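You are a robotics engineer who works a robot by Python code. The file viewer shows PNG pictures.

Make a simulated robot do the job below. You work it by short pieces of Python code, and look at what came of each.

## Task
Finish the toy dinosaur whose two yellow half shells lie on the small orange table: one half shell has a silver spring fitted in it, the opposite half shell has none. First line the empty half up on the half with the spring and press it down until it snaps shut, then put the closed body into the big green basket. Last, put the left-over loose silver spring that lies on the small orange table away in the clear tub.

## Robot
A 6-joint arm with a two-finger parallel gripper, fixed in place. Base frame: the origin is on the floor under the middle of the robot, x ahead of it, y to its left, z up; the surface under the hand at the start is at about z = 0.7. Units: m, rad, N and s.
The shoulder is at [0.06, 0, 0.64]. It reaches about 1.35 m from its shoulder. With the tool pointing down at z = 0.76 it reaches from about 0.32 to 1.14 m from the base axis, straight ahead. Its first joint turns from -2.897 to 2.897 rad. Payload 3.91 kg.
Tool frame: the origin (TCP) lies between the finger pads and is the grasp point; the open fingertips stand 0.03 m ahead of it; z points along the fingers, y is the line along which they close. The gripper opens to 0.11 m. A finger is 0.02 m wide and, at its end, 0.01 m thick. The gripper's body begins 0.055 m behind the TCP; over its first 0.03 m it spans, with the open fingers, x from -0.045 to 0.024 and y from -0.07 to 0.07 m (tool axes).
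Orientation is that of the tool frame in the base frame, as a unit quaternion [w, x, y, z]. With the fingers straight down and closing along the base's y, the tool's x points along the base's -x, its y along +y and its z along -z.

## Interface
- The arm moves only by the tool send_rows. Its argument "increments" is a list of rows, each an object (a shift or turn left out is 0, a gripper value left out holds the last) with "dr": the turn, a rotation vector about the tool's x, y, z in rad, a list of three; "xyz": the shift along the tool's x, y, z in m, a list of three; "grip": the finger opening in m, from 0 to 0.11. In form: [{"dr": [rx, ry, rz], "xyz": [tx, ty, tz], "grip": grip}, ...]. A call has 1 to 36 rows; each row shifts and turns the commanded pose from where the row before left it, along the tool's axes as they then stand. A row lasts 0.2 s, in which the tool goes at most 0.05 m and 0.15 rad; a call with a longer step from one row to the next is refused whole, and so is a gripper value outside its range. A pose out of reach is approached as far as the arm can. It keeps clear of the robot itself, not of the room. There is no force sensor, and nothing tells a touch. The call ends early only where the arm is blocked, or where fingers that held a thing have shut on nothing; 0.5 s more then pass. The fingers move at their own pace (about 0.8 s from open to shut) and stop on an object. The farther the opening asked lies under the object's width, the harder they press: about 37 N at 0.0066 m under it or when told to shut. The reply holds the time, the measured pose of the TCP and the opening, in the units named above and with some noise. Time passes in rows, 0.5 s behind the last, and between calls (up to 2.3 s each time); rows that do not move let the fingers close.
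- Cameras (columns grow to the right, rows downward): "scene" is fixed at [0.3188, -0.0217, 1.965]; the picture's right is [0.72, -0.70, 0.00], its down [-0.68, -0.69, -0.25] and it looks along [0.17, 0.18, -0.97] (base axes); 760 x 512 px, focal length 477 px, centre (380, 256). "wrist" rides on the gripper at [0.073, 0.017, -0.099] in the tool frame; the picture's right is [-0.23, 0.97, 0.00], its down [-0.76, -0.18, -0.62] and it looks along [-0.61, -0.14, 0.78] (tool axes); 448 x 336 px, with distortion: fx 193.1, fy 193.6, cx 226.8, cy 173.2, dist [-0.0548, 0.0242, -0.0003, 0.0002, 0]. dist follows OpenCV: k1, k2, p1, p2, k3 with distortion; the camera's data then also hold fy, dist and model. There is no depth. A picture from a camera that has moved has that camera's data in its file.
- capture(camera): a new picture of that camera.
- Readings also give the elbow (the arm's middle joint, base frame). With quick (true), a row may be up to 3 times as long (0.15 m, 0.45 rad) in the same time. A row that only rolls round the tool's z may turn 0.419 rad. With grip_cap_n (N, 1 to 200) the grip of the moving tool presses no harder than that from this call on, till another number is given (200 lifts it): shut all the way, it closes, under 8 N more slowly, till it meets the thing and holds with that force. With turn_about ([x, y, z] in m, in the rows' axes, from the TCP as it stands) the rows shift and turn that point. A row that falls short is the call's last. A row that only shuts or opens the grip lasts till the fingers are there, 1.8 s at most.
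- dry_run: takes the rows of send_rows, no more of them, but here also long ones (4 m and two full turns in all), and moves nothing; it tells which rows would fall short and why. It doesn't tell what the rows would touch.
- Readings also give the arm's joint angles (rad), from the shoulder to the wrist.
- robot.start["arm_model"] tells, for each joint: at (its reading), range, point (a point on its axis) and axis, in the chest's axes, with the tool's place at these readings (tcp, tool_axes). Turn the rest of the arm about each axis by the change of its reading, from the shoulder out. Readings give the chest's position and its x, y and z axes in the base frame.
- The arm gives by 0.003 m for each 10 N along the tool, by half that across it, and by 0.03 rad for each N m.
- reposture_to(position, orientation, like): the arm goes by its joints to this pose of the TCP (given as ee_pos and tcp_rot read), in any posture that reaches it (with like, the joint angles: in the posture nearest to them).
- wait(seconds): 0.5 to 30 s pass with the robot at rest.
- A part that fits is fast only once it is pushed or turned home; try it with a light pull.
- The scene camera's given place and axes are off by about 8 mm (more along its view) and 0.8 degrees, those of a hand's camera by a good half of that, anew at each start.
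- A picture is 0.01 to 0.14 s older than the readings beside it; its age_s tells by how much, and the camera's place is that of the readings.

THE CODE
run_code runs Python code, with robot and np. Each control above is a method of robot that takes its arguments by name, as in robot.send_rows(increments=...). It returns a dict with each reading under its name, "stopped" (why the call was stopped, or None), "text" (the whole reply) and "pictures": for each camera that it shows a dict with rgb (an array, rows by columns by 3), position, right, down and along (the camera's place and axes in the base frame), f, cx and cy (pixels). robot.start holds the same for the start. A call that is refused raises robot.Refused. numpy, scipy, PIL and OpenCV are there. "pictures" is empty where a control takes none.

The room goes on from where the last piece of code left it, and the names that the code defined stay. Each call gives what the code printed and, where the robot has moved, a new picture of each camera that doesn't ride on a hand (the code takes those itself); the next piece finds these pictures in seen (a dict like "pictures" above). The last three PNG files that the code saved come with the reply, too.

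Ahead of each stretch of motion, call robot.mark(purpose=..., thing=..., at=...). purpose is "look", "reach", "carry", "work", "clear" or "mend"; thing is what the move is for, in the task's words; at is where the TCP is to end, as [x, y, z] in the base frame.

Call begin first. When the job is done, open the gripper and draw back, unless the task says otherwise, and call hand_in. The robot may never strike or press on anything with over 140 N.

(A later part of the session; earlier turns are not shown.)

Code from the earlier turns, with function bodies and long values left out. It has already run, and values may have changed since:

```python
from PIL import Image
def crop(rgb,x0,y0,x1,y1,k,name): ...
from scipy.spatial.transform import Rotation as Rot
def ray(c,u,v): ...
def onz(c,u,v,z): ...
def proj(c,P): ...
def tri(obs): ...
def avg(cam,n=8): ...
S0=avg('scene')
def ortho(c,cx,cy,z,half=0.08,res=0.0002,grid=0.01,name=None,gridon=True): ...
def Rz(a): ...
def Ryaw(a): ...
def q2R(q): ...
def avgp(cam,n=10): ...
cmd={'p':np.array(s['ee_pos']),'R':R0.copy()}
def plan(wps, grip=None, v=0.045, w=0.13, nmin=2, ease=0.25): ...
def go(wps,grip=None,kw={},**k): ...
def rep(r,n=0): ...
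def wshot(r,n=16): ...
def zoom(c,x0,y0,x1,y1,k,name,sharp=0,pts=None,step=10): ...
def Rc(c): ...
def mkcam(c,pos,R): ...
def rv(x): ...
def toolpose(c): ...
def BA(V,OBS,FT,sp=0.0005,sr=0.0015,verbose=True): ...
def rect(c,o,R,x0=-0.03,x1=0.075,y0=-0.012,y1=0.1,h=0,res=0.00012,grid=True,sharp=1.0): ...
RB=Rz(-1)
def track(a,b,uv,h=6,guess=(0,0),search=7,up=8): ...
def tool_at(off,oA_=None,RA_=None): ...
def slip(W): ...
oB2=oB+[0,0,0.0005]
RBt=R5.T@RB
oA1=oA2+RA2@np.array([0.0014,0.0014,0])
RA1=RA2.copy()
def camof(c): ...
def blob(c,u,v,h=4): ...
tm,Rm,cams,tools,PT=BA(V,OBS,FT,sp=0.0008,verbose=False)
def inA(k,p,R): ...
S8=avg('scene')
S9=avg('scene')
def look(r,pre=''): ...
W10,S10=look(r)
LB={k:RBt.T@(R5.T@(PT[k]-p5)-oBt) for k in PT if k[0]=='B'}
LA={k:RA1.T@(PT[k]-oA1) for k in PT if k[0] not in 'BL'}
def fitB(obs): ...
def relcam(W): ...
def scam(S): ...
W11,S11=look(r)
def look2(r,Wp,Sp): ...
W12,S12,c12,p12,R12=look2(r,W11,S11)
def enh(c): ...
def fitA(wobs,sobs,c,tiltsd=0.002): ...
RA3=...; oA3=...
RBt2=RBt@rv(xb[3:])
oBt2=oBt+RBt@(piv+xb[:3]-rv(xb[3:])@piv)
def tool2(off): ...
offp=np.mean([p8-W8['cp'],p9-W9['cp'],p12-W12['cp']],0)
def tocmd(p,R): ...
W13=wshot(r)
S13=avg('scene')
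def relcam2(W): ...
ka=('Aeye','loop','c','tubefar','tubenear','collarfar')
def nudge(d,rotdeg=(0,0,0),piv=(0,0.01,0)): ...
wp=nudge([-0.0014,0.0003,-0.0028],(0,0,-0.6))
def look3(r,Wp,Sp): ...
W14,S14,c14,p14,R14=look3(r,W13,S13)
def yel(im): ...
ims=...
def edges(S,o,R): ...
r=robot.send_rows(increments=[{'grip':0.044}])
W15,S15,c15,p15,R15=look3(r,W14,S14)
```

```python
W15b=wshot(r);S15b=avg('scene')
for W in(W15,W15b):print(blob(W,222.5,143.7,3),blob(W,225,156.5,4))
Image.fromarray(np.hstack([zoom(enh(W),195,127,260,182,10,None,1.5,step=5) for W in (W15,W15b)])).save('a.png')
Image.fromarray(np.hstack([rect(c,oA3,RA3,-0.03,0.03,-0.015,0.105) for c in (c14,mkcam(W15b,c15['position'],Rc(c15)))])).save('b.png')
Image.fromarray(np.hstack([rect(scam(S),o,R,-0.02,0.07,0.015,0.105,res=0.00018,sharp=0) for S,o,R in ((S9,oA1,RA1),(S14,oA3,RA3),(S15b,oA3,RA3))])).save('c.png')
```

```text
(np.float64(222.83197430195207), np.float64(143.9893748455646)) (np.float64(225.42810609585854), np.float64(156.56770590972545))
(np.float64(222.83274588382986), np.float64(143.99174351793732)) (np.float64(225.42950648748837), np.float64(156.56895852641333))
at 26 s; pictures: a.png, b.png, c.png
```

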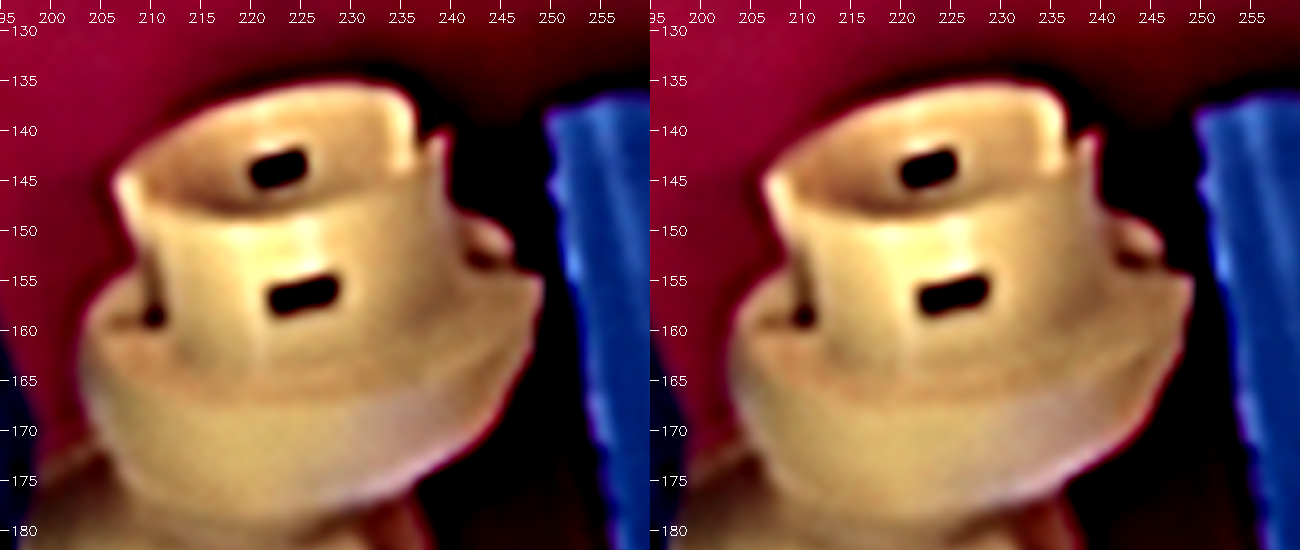

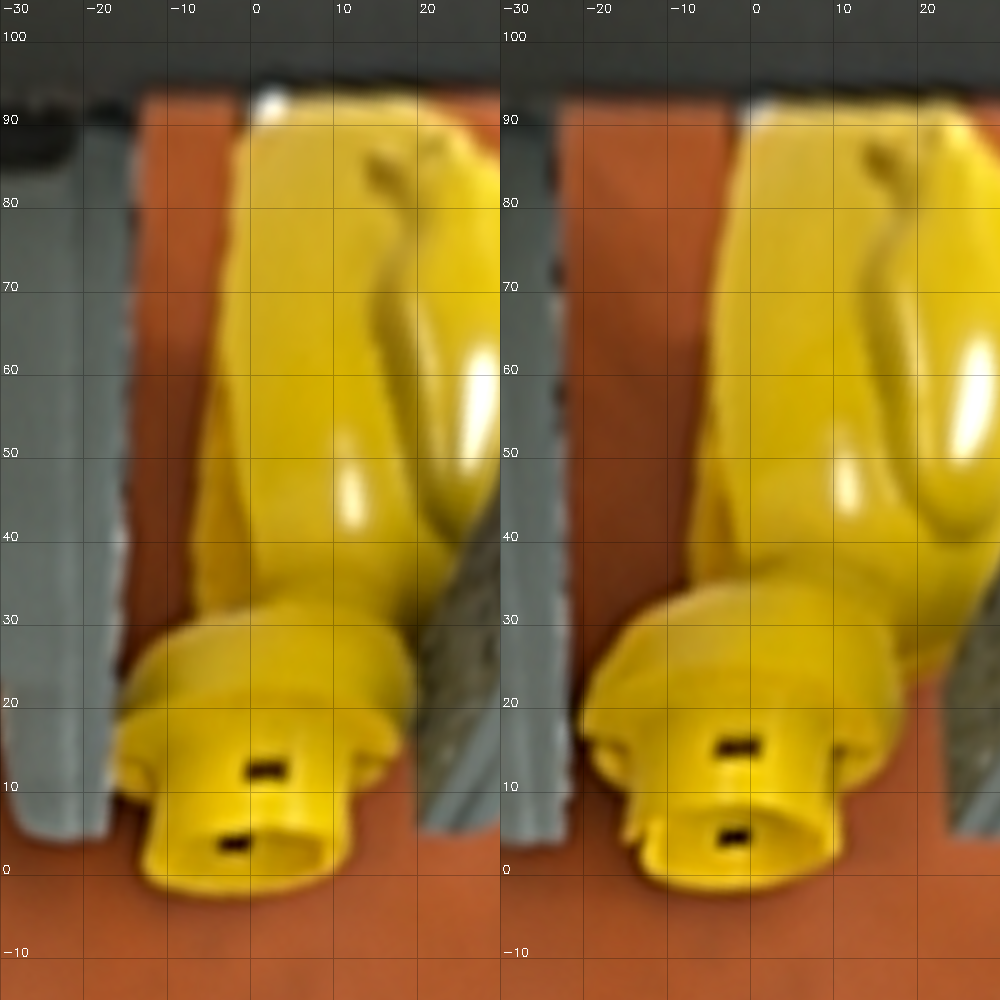

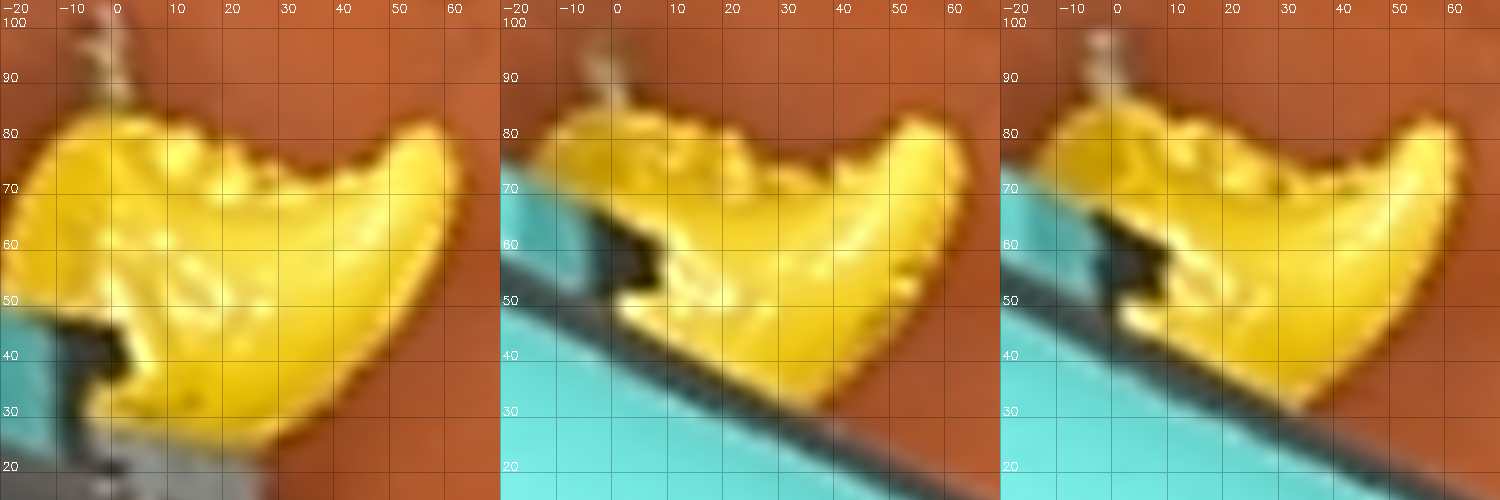

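```python
wp=nudge([-0.0008,-0.003,-0.0035])
robot.mark(purpose='work',thing='both half shells, lined up at the neck',at=wp[0].tolist())
rows,p,R=plan([wp],v=0.004);rows.append({'grip':0.0})
r=robot.send_rows(increments=rows,grip_cap_n=4);cmd['p']=p;cmd['R']=R;rep(r,len(rows))
W16,S16,c16,p16,R16=look3(r,W15,S15)
print(edges(S16,oA3,RA3))
```

```text
4 rows; stopped None t 27.2 pos [0.6521, 0.0096, 0.7454] err mm [ 0.3048  1.2399 -0.0078] rot err [-0.0026  0.0008  0.0005] open 0.0364 q [-0.026, 0.206, 0.0, 1.955, -0.035, 1.267, 1.096]
cam ['chip', 'corner', 'white', 'phone', 'c2'] [-0.     -0.0001  0.0009  0.0007 -0.0007  0.0003] [-0.149   0.0545  0.4767 -0.078  -0.6009  0.233  -0.174   0.0476  0.4927
 -0.1776]
B in A [-1.1733 -3.0719 -0.1285] [ 0.2273 -0.1088 -0.4068]
[220.641  146.9015] (np.float64(222.51368760064412), np.float64(148.78743961352657)) (np.float64(223.97263786146604), np.float64(149.73100201748488))
[48.5 56.1 60.8 63.6 63.1 50.6 81.7]
at 27 s; pictures: scene, a.png, b.png
```

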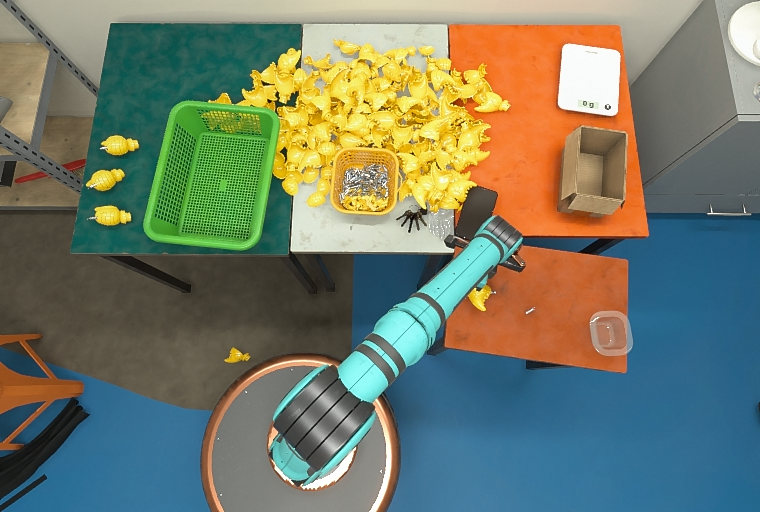

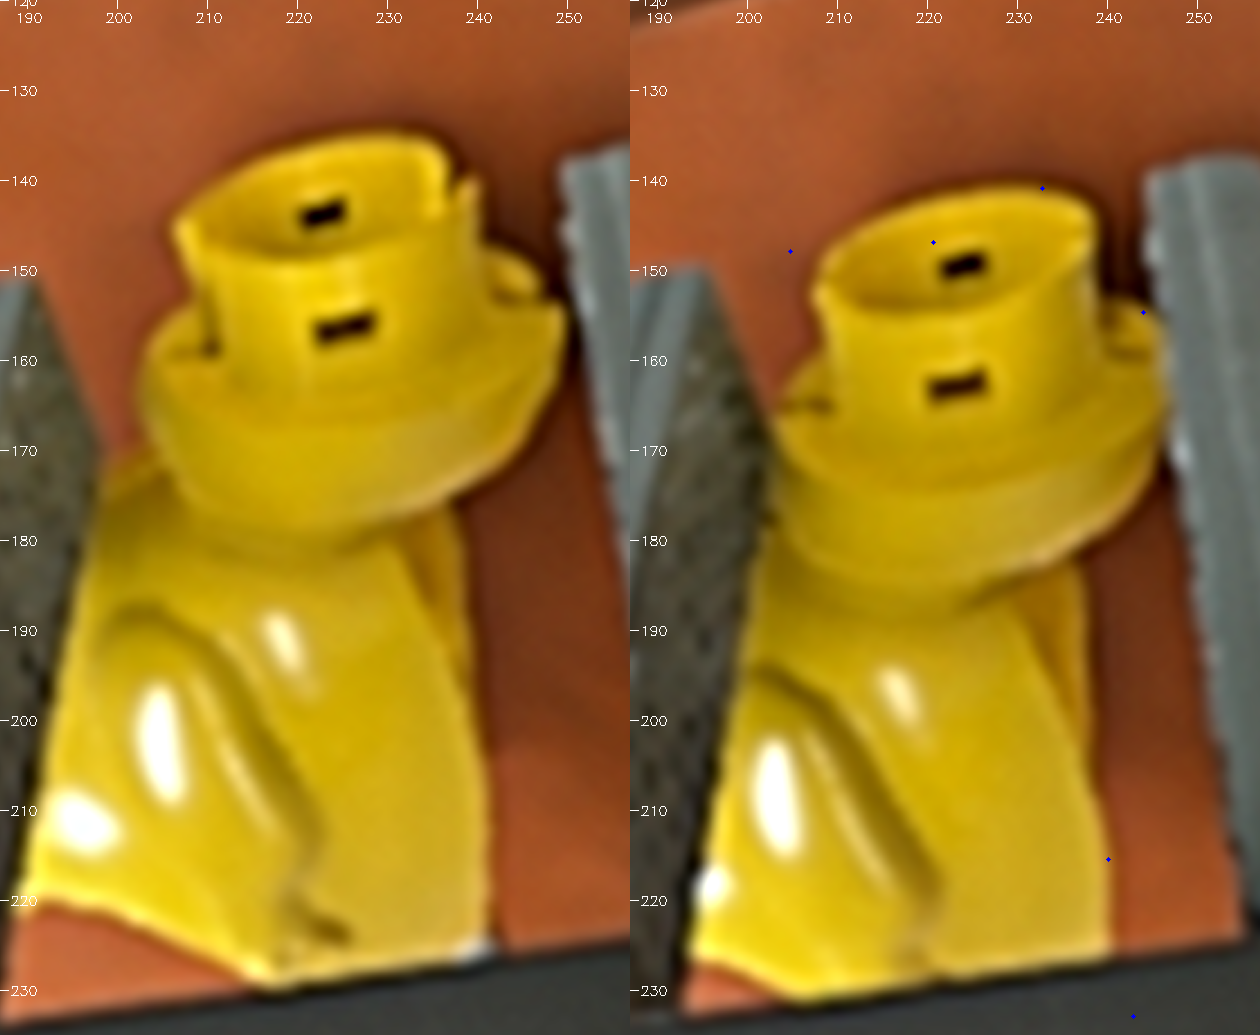

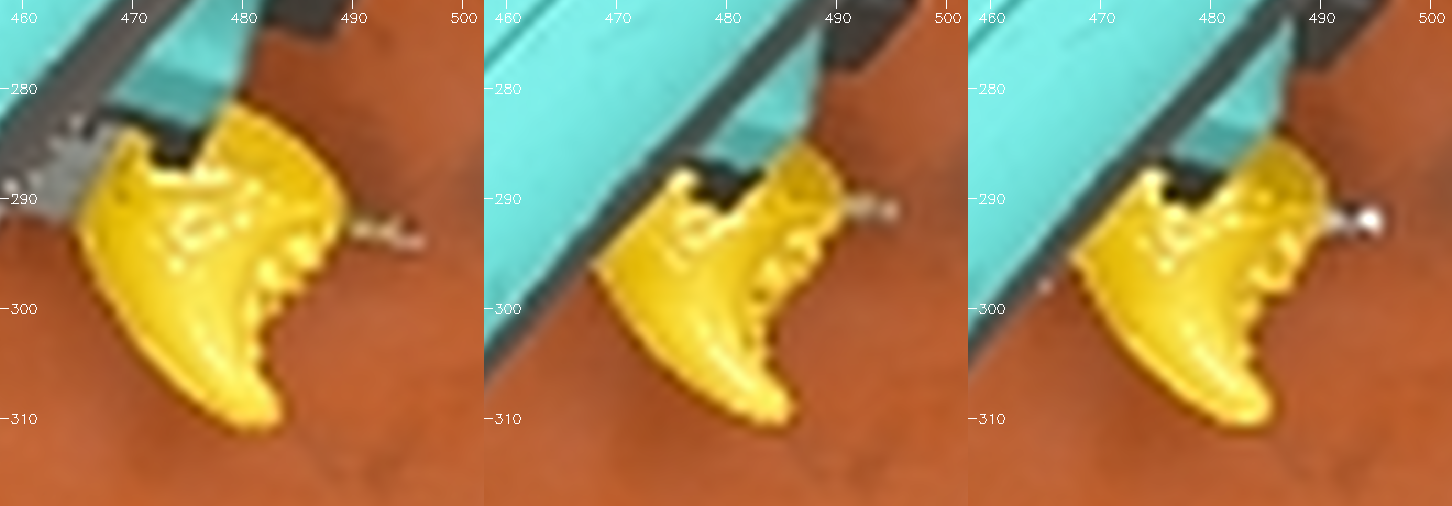

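```python
print(blob(W16,224,149.3,3),blob(W16,223.3,162.8,4))
robot.mark(purpose='clear',thing='both half shells, let go',at=cmd['p'].tolist())
r=robot.send_rows(increments=[{'grip':0.046}]);rep(r,1)
W17,S17,c17,p17,R17=look3(r,W16,S16)
print(edges(S17,oA3,RA3));print(blob(W17,224,149.3,3),blob(W17,224,162.8,4))
```

```text
(np.float64(224.00544987146526), np.float64(149.6461696658098)) (np.float64(223.35977327495502), np.float64(163.06268879611716))
1 rows; stopped None t 27.7 pos [0.6521, 0.0097, 0.7451] err mm [ 0.3048  1.3399 -0.3078] rot err [0.0001 0.0015 0.0001] open 0.0463 q [-0.026, 0.206, 0.0, 1.953, -0.035, 1.267, 1.096]
cam ['chip', 'corner', 'white', 'phone', 'c2'] [-0.0011 -0.0004  0.0004  0.0003 -0.0003 -0.0006] [-0.3084 -0.0936  0.1611 -0.1853 -0.096   0.0984 -0.023   0.0014  0.114
  0.0579]
B in A [-1.5753 -2.5821 -0.1598] [ 0.079  -0.0485 -0.2949]
[219.9897 146.5007] (np.float64(221.71634893125358), np.float64(148.75615251299828)) (np.float64(223.25340659340657), np.float64(149.70153846153846))
[49.1 56.3 61.1 63.3 63.1 51.  81.6]
(np.float64(223.31899038461538), np.float64(149.48373397435896)) (np.float64(223.1838403663722), np.float64(162.2266928361138))
at 28 s; pictures: scene, a.png, b.png
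```

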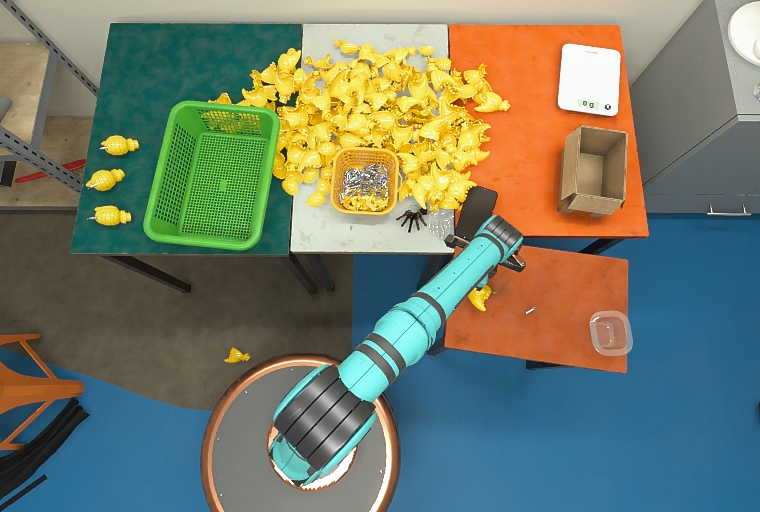

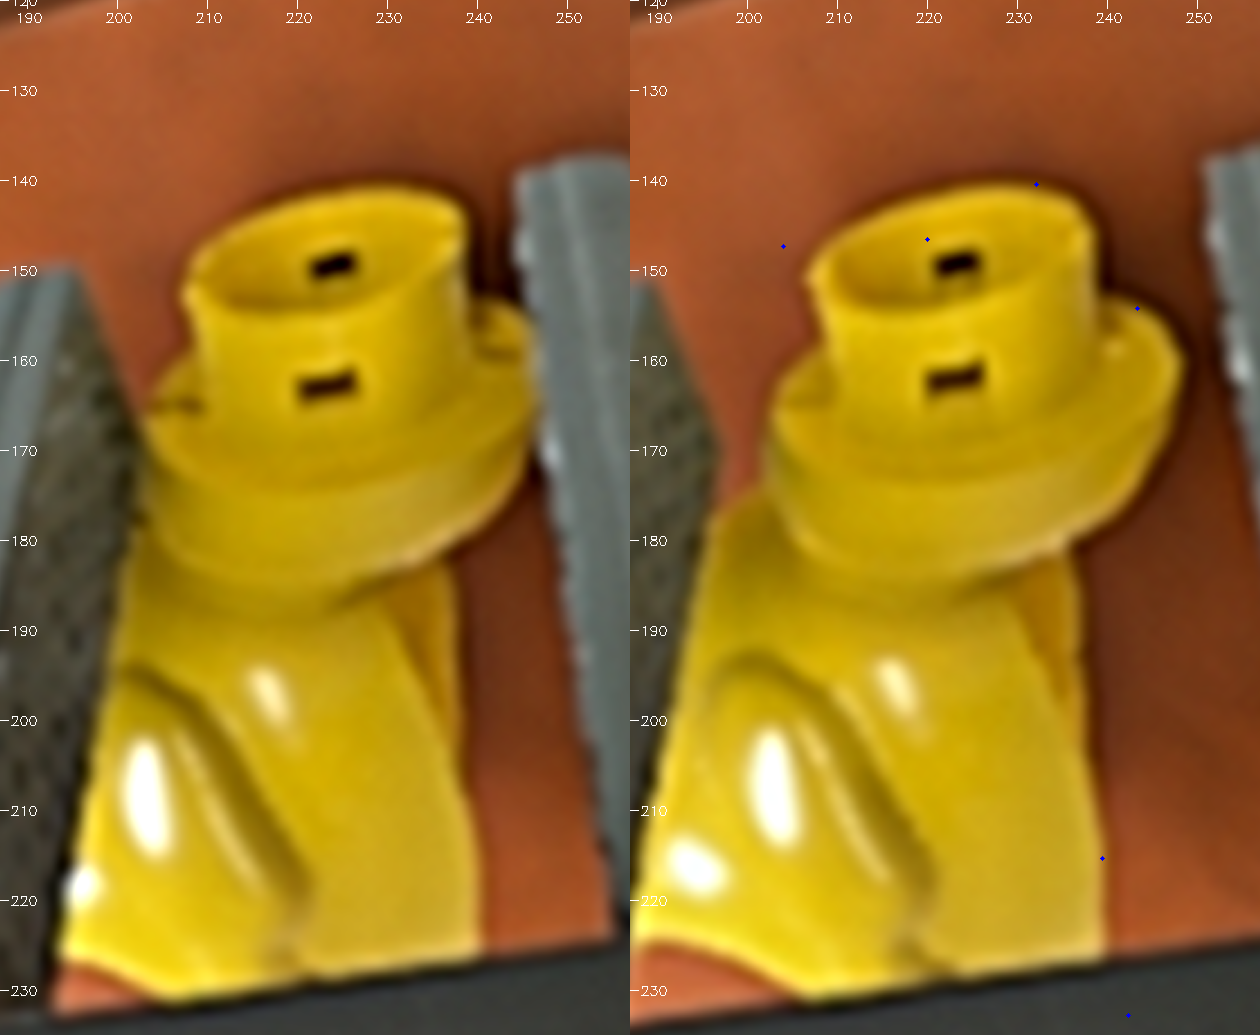

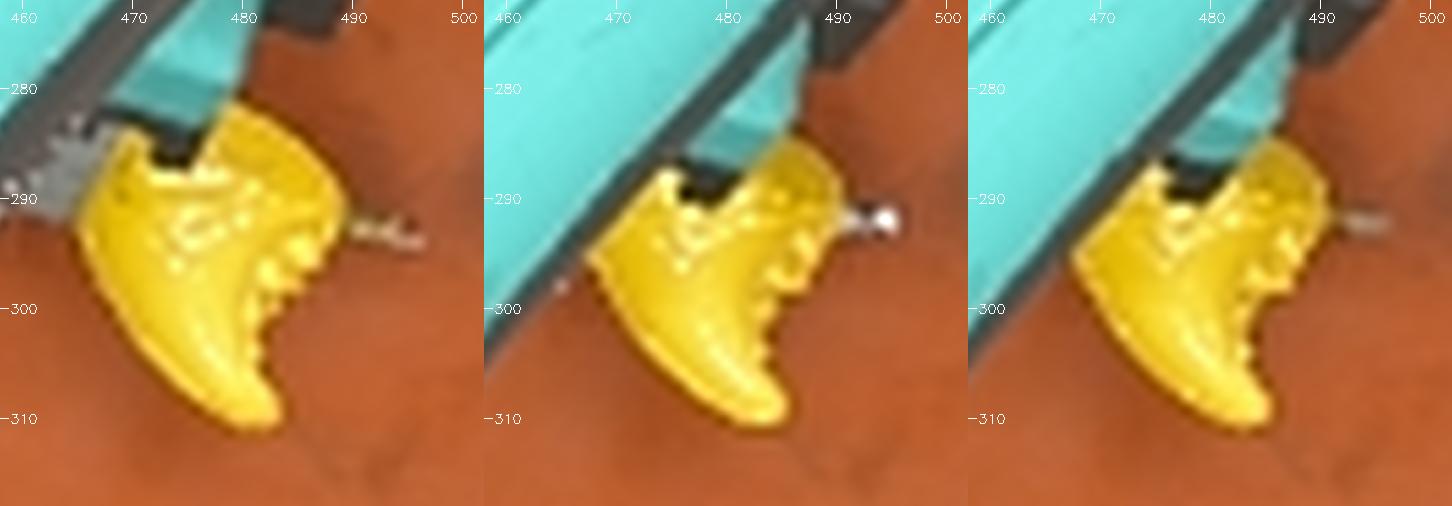

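```python
oA4,RA4=fitA({'Aeye':(223.3,149.4),'tubefar':(237,144),'tubenear':(208,150)},{'loop':(0.2,-1.0),'tip':(2.0,0.0)},c17,0.01)
print(RA3.T@(oA4-oA3)*1e3,np.degrees(Rot.from_matrix(RA3.T@RA4).as_rotvec()),RA4[:,2])
print('arm apex',RB.T@(tri([(cams['3'],204,150),(cams['4'],202,182.5),(cams['2'],111,143)])[0]-oB2))
def tipat(off):
    R=RA4@RBt.T;return oA4+RA4@np.array(off)-R@[0,0,0.03],R
w1=(cmd['p']+RA4@[0,0.002,0.026],cmd['R'])
w2=tocmd(*tipat([0.006,0.028,0.039]));w3=tocmd(*tipat([0.012,0.047,0.036]))
rows,p,R=plan([w1,w2,w3],v=0.014);rows[3]['grip']=0.0
robot.mark(purpose='reach',thing='top of the empty half shell, to press it down',at=p.tolist())
r=robot.send_rows(increments=rows,grip_cap_n=25);cmd['p']=p;cmd['R']=R;rep(r,len(rows))
W18=wshot(r);c18,p18,R18=relcam2(W18)
print('tip in A',RA4.T@(p18+R18@[0,0,0.03]-oA4)*1e3)
crop(W18['rgb'],0,0,448,336,2,'w.png')
PA=proj(c18,[oA4+RA4@LA[k] for k in ka+('tip',)]+[oA4+RA4@LB[k] for k in('Beye','Bdent')]+[oA4+RA4@[0.012,0.047,0.025]])
zoom(W18,170,70,290,200,8,'a.png',1.5,pts=[(PA,(0,0,255))]);
```

```text
[ 2.9635 -2.1323] [0.2757 0.1897 1.4586] [ 0.1616 -0.4112 -0.2843  0.2763  0.0369 -0.2118  1.1439  0.3131 -0.0919
 -0.3738]
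[-2.8093  2.5312  1.4613] [-1.8877 -0.267  -3.031 ] [0.2426 0.1502 0.9584]
arm apex [0.0203 0.0274 0.0146]
6 rows; stopped None t 29.5 pos [0.6693, -0.0219, 0.7865] err mm [ 0.9563  1.0371 -0.1771] rot err [ 0.0029  0.0013 -0.0037] open 0.0102 q [-0.012, 0.187, 0.0, 1.897, -0.152, 1.307, 1.159]
cam ['corner', 'phone'] [-0.0006  0.0021 -0.0011  0.0003 -0.0002 -0.0009] [ 0.0148 -0.4543 -0.0147  0.0658]
tip in A [12.4862 46.7402 37.3068]
at 30 s; pictures: scene, w.png, a.png
```

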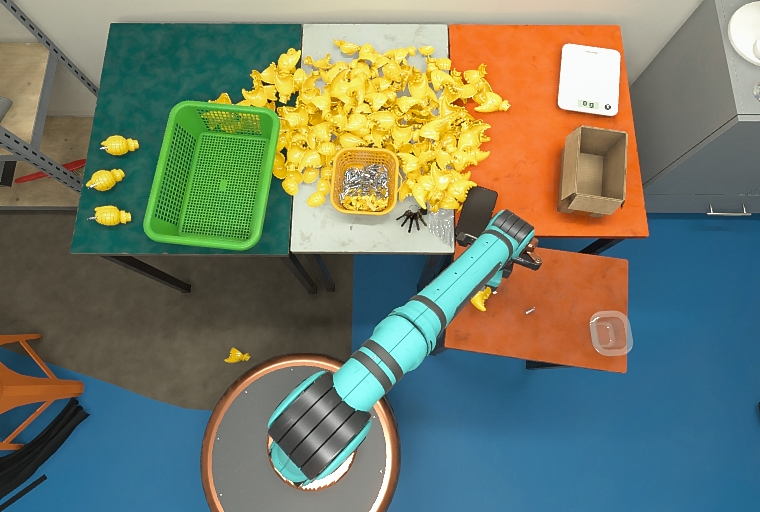

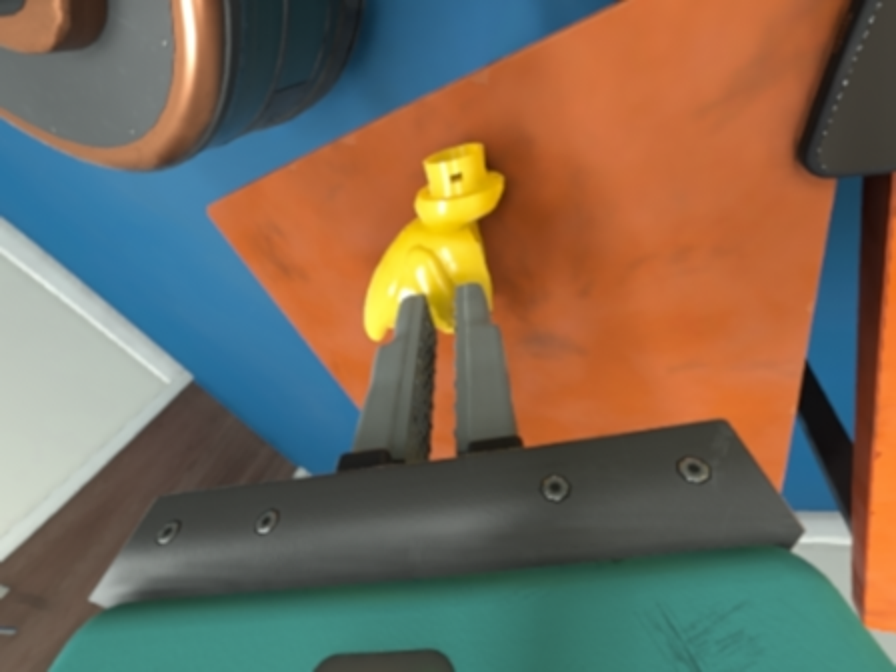

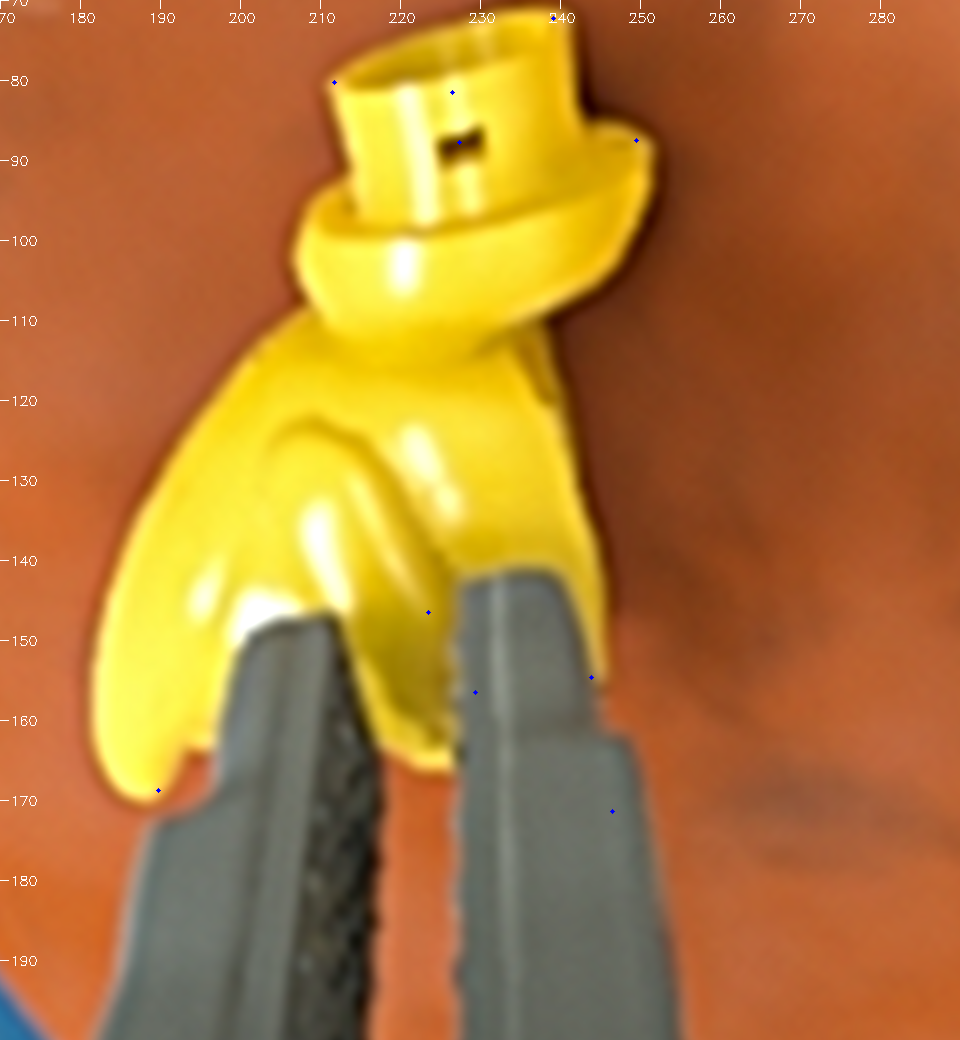

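```python
pc=cmd['p'].copy();Rp=cmd['R'].copy()
wps=[(pc+RA4@[0.0015,0.001,-0.007],Rp),(pc+RA4@[0.0015,0.001,-0.0155],Rp)]
robot.mark(purpose='work',thing='empty half shell, pressed down until it snaps shut',at=wps[-1][0].tolist())
r=go(wps,v=0.003)
def look4(r,Wp,Sp):
    W=wshot(r);S=avg('scene');c,p,R=relcam2(W)
    print('tip in A',RA4.T@(p+R@[0,0,0.03]-oA4)*1e3,'give',RA4.T@(p-offp-cmd['p'])*1e3,'raw give',RA4.T@(toolpose(W)[0]-cmd['p'])*1e3)
    e=proj(c,oA4+RA4@LB['Beye'])[0];print(e,blob(W,*e,5))
    PA=proj(c,[oA4+RA4@LA[k] for k in ka+('tip',)]+[oA4+RA4@LB['Beye']])
    Image.fromarray(np.hstack([zoom(Wp,170,65,265,190,8,None,1.5),zoom(W,170,65,265,190,8,None,1.5,pts=[(PA,(0,0,255))])])).save('a.png')
    Image.fromarray(np.hstack([zoom(S_,458,272,502,318,11,None) for S_ in (Sp,S)])).save('b.png');return W,S,c,p,R
W19,S19,c19,p19,R19=look4(r,W18,S17)
```

```text
7 rows; stopped None t 31.3 pos [0.665, -0.0274, 0.7788] err mm [ 1.2526 -0.6032  6.5269] rot err [ 0.004  -0.0013 -0.0009] open 0.0003 q [-0.005, 0.188, 0.0, 1.911, -0.154, 1.29, 1.155]
cam ['corner', 'phone'] [ 0.0006  0.0019  0.0002  0.0004 -0.0005 -0.002 ] [-0.0303 -0.8487  0.0642  0.201 ]
tip in A [14.5194 48.4252 28.1404] give [1.0713 0.4881 7.6404] raw give [2.8888 1.9062 6.0488]
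[229.8808  88.1407] (np.float64(229.0731884057971), np.float64(90.79492753623188))
at 31 s; pictures: scene, a.png, b.png
```

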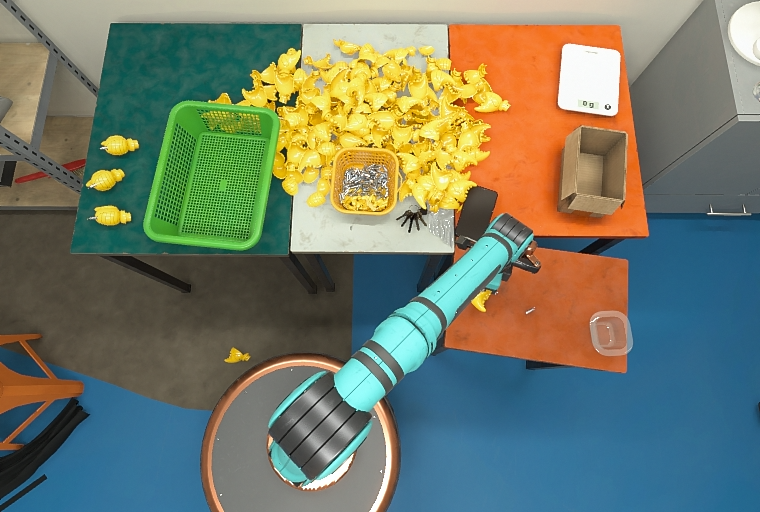

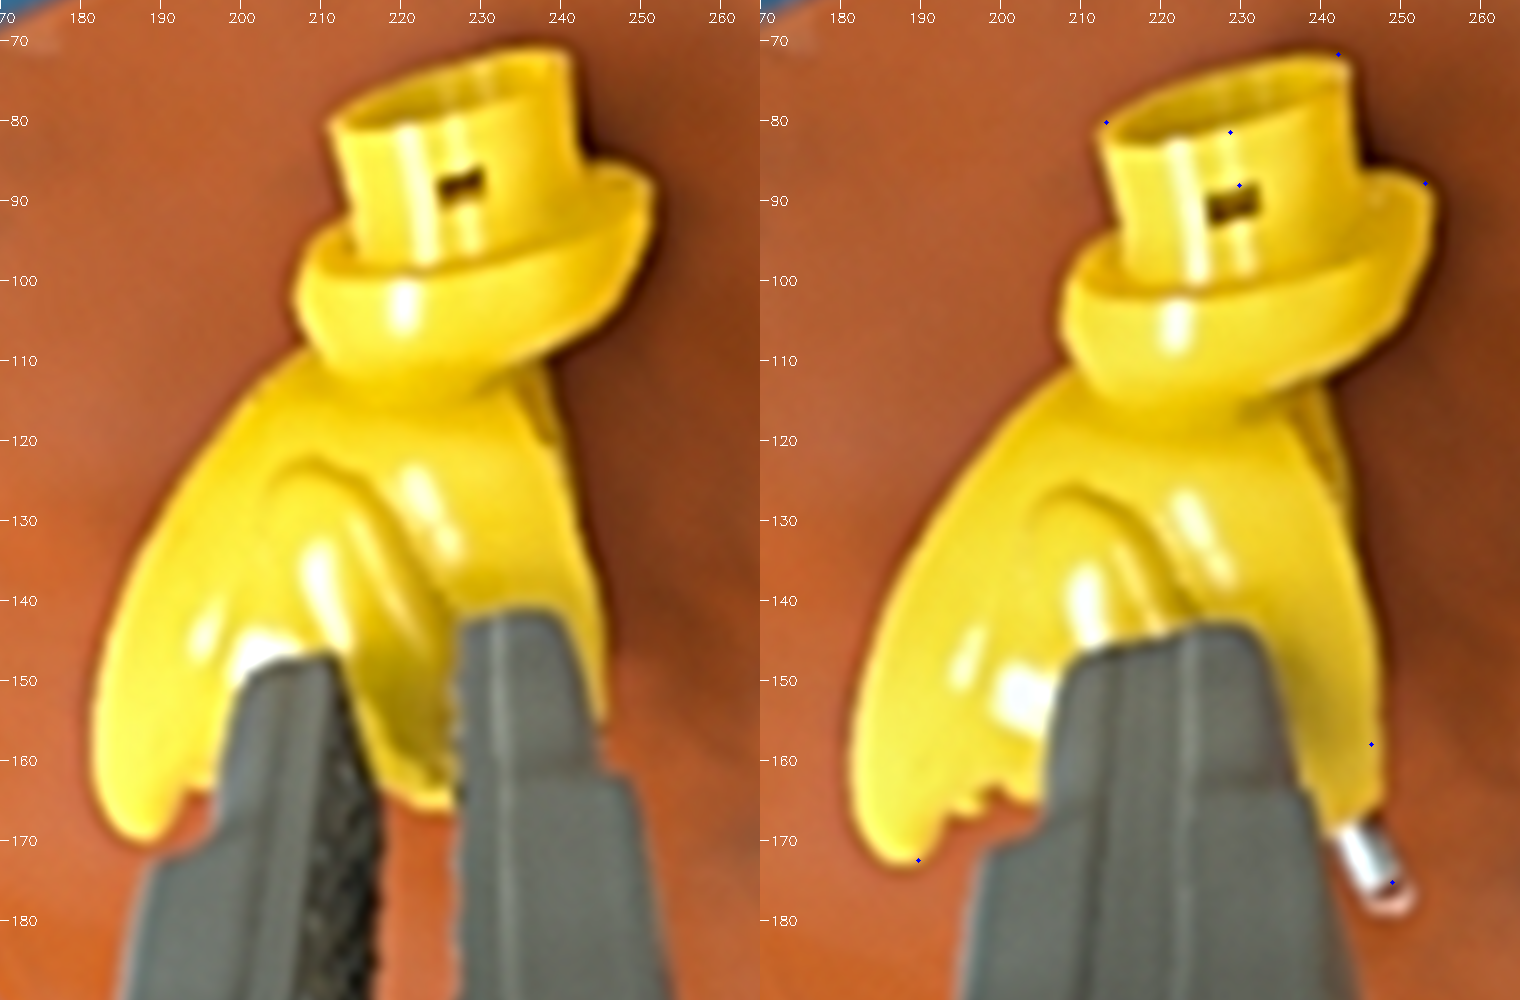

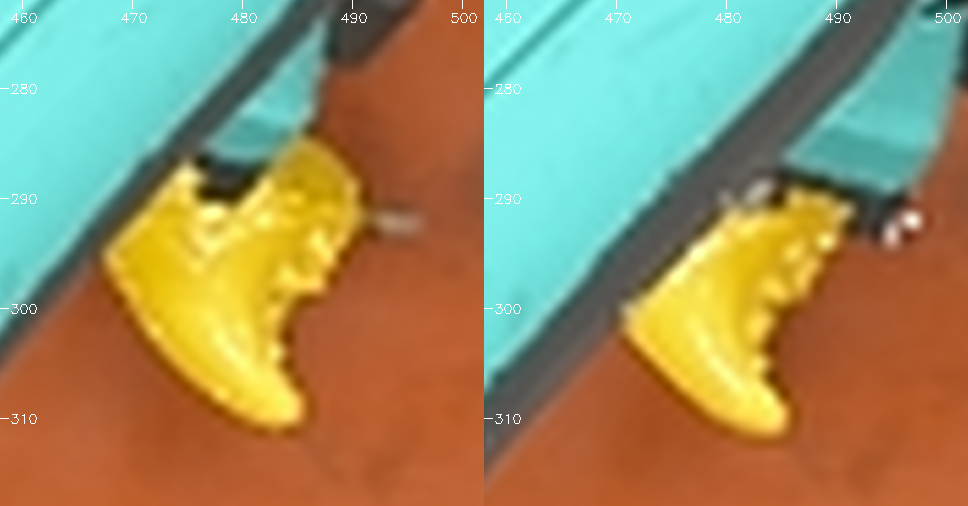

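```python
pc=cmd['p'].copy();dn=-(RA4[:,2]+np.array([0,0,1.]));dn/=np.linalg.norm(dn)
wps=[(pc+dn*0.006,Rp)]
robot.mark(purpose='work',thing='empty half shell, pressed down until it snaps shut',at=wps[-1][0].tolist())
r=go(wps,v=0.003)
W20,S20,c20,p20,R20=look4(r,W19,S19)
```

```text
3 rows; stopped None t 32.1 pos [0.6647, -0.0269, 0.7785] err mm [ 1.6881  0.352  12.1643] rot err [0.0034 0.0017 0.0007] open 0.0003 q [-0.005, 0.19, 0.0, 1.911, -0.154, 1.292, 1.157]
cam ['corner', 'phone'] [-0.0003  0.0007  0.0009  0.0003 -0.0002 -0.0021] [-0.126  -0.5692  0.0401  0.2006]
tip in A [14.3015 47.8428 27.7053] give [ 1.6642 -0.0061 13.1426] raw give [ 1.9926  0.7522 11.3477]
[229.7275  89.2138] (np.float64(229.36977771593556), np.float64(90.88642293108845))
at 32 s; pictures: scene, a.png, b.png
```

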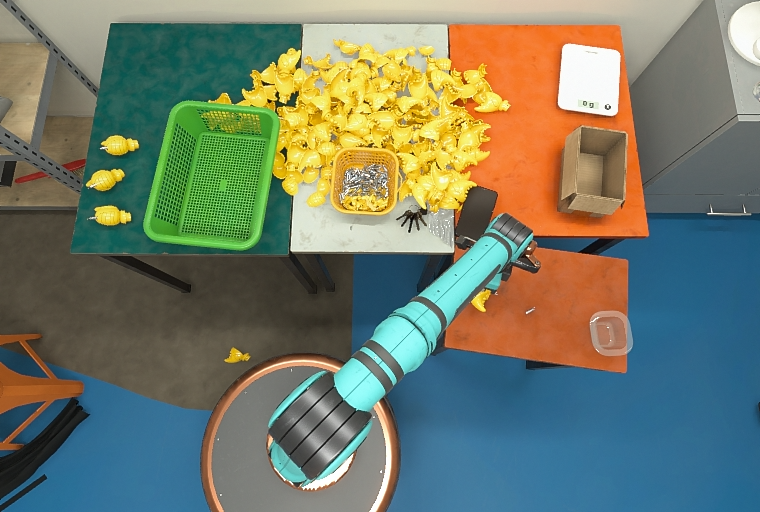

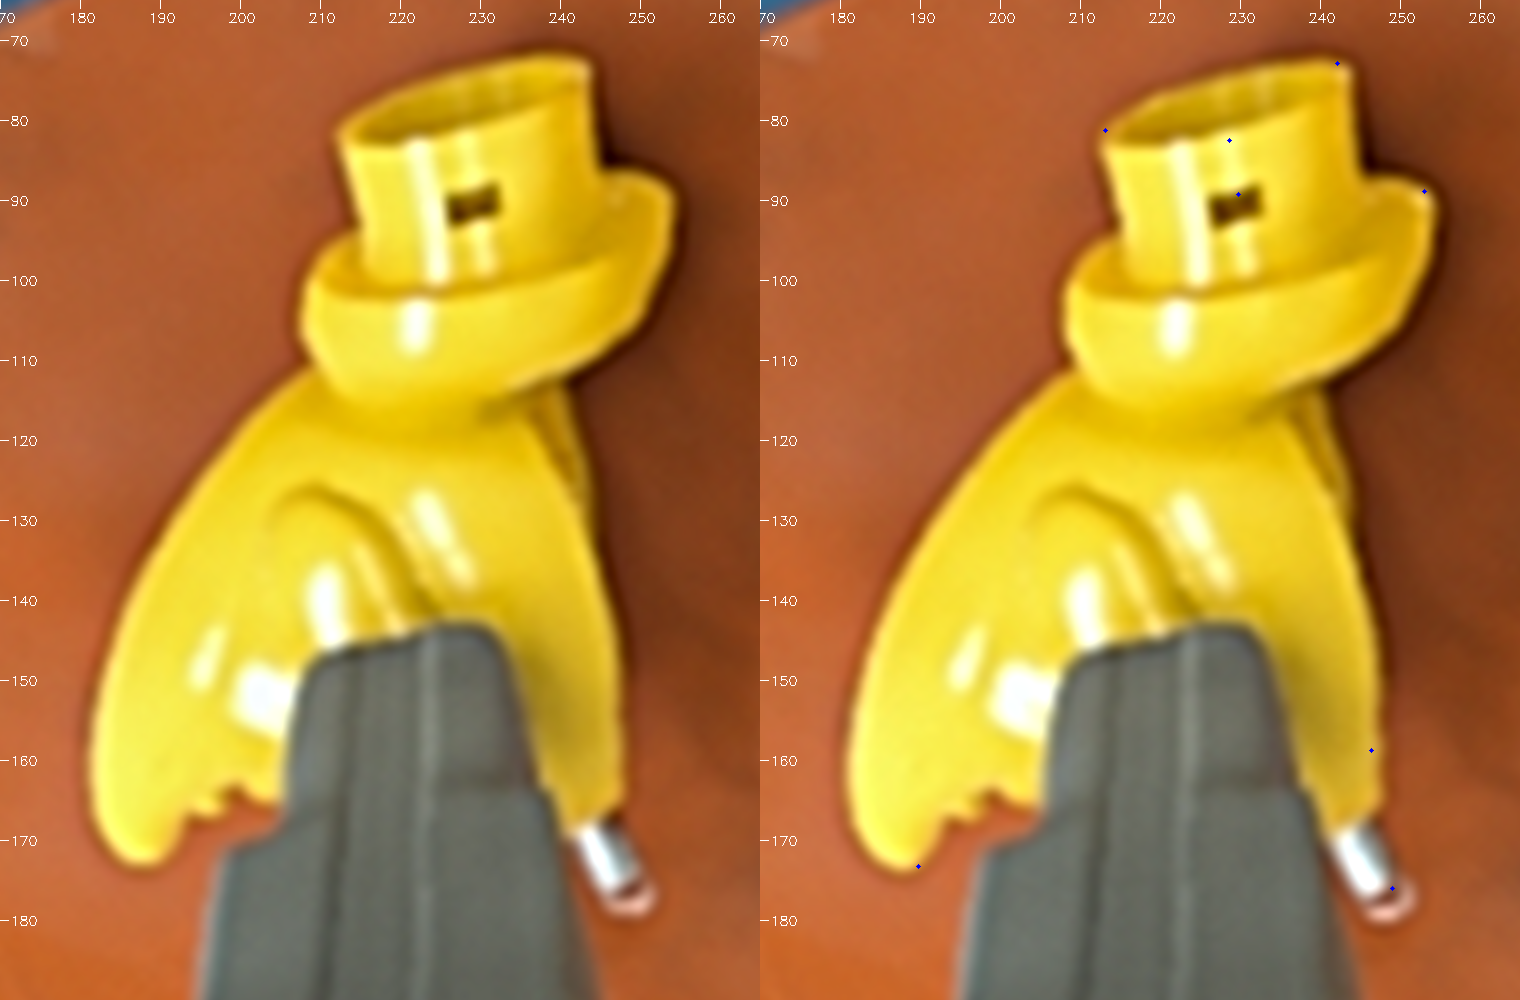

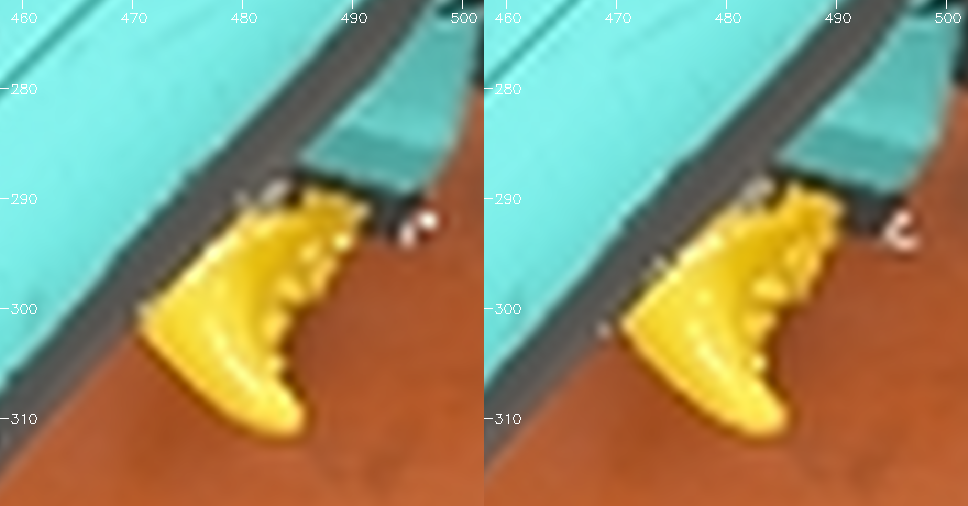

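```python
w0=tocmd(*tipat([0.0143,0.048,0.030]));w1=tocmd(*tipat([0.012,0.040,0.038]));w2=tocmd(*tipat([0.002,0.013,0.028]));w3=tocmd(*tipat([0.0007,0.0108,0.0045]))
rows,p,R=plan([w0,w1,w2,w3],v=0.012);print(len(rows));rows[2]['grip']=0.056
robot.mark(purpose='reach',thing='closed body, by its upper half',at=p.tolist())
r=robot.send_rows(increments=rows);cmd['p']=p;cmd['R']=R;rep(r,len(rows))
W21=wshot(r);S21=avg('scene');c21,p21,R21=relcam2(W21)
print('tip in A',RA4.T@(p21+R21@[0,0,0.03]-oA4)*1e3)
PA=proj(c21,[oA4+RA4@LA[k] for k in ka]+[oA4+RA4@LB[k] for k in('Beye','Bdent','Bc3')]);print(PA[0],PA[6],blob(W21,*PA[0],3),blob(W21,*PA[6],4))
zoom(W21,160,110,275,230,9,'a.png',1.5,pts=[(PA,(0,0,255))]);
```

```text
10
10 rows; stopped None t 34.5 pos [0.6536, 0.0099, 0.7516] err mm [-0.4373  0.4629 -0.7607] rot err [ 0.0009 -0.0021 -0.0032] open 0.056 q [-0.063, 0.19, 0.0, 1.962, -0.141, 1.244, 1.216]
cam ['chip', 'corner', 'white', 'phone'] [-0.0007 -0.0005  0.0004 -0.0003  0.0002 -0.0003] [ 3.082  -0.2733 -0.6179  0.1692 -0.1892 -0.0362  0.0325  0.1615]
tip in A [ 1.8838 10.2072  4.4123]
code21:4: RuntimeWarning: invalid value encountered in scalar divide
  Y,X=np.mgrid[int(v)-h:int(v)+h+2,int(u)-h:int(u)+h+2];return (X*w).sum()/w.sum(),(Y*w).sum()/w.sum()
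[223.4727 141.0103] [224.0313 154.4481] (np.float64(nan), np.float64(nan)) (np.float64(nan), np.float64(nan))
at 34 s; pictures: scene, a.png
```

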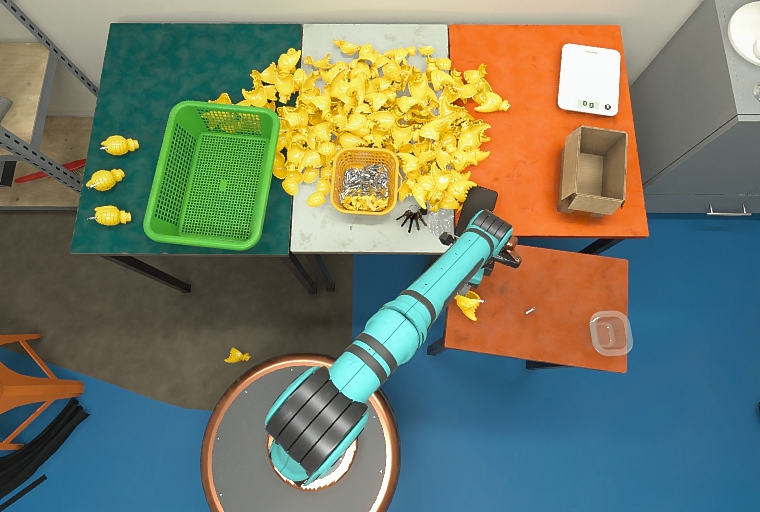

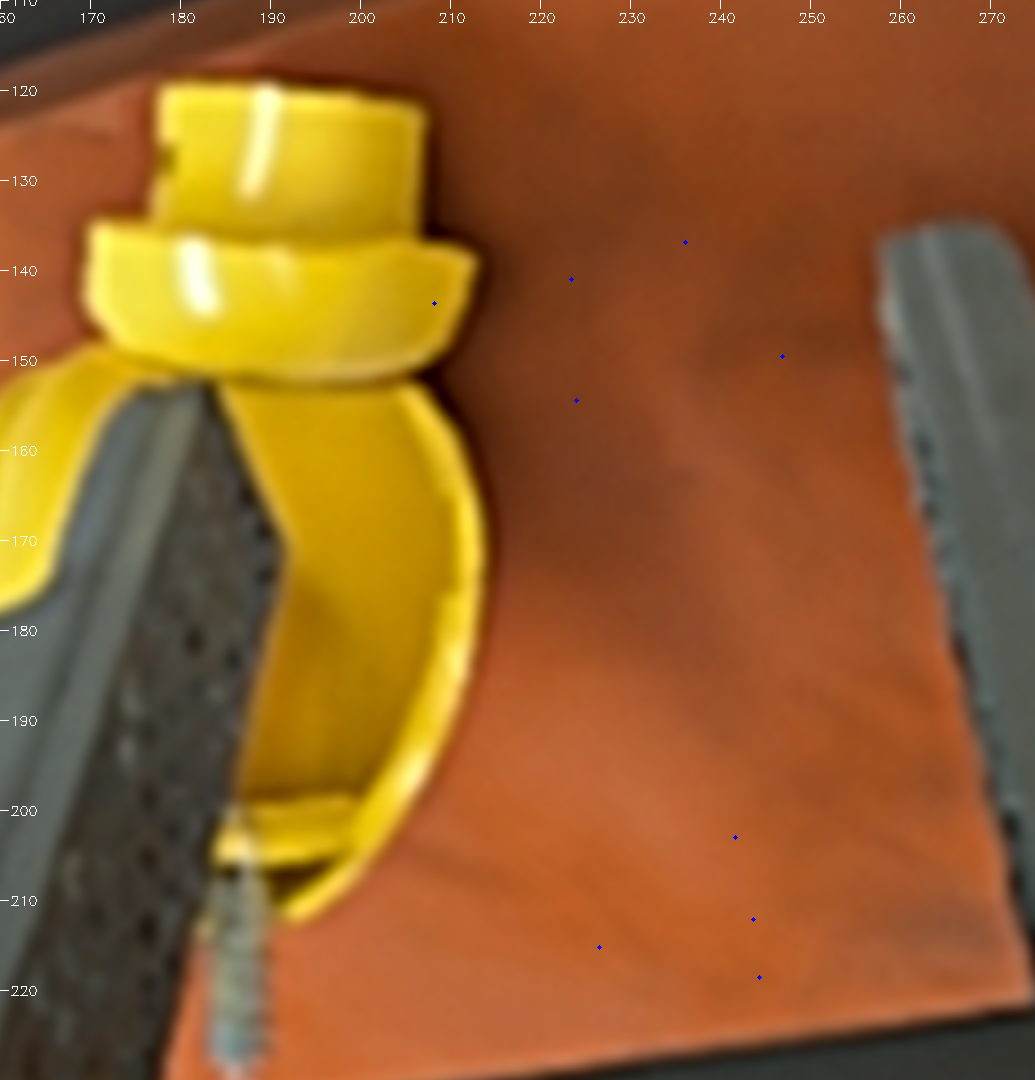

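```python
W21b=wshot(r);S21b=avg('scene')
print(np.abs(W21b['rgb'].astype(int)-W21['rgb']).max())
crop(W21b['rgb'],0,0,448,336,2,'w.png')
zoom(W21b,95,100,235,245,7,'a.png',1.5)
Image.fromarray(np.hstack([zoom(S_,438,268,502,332,11,None) for S_ in (S17,S21b)])).save('b.png')
print([ (p21+R21@[x,y,0.03]).round(4) for y in(-0.028,-0.038,0.028) for x in(.01,-.01)])
```

```text
7
[array([0.618 , 0.0011, 0.7311]), array([ 0.6273, -0.0166,  0.7315]), array([ 0.6095, -0.0033,  0.7339]), array([ 0.6188, -0.021 ,  0.7343]), array([0.6658, 0.0257, 0.7153]), array([0.675 , 0.008 , 0.7157])]
at 34 s; pictures: w.png, a.png, b.png
```

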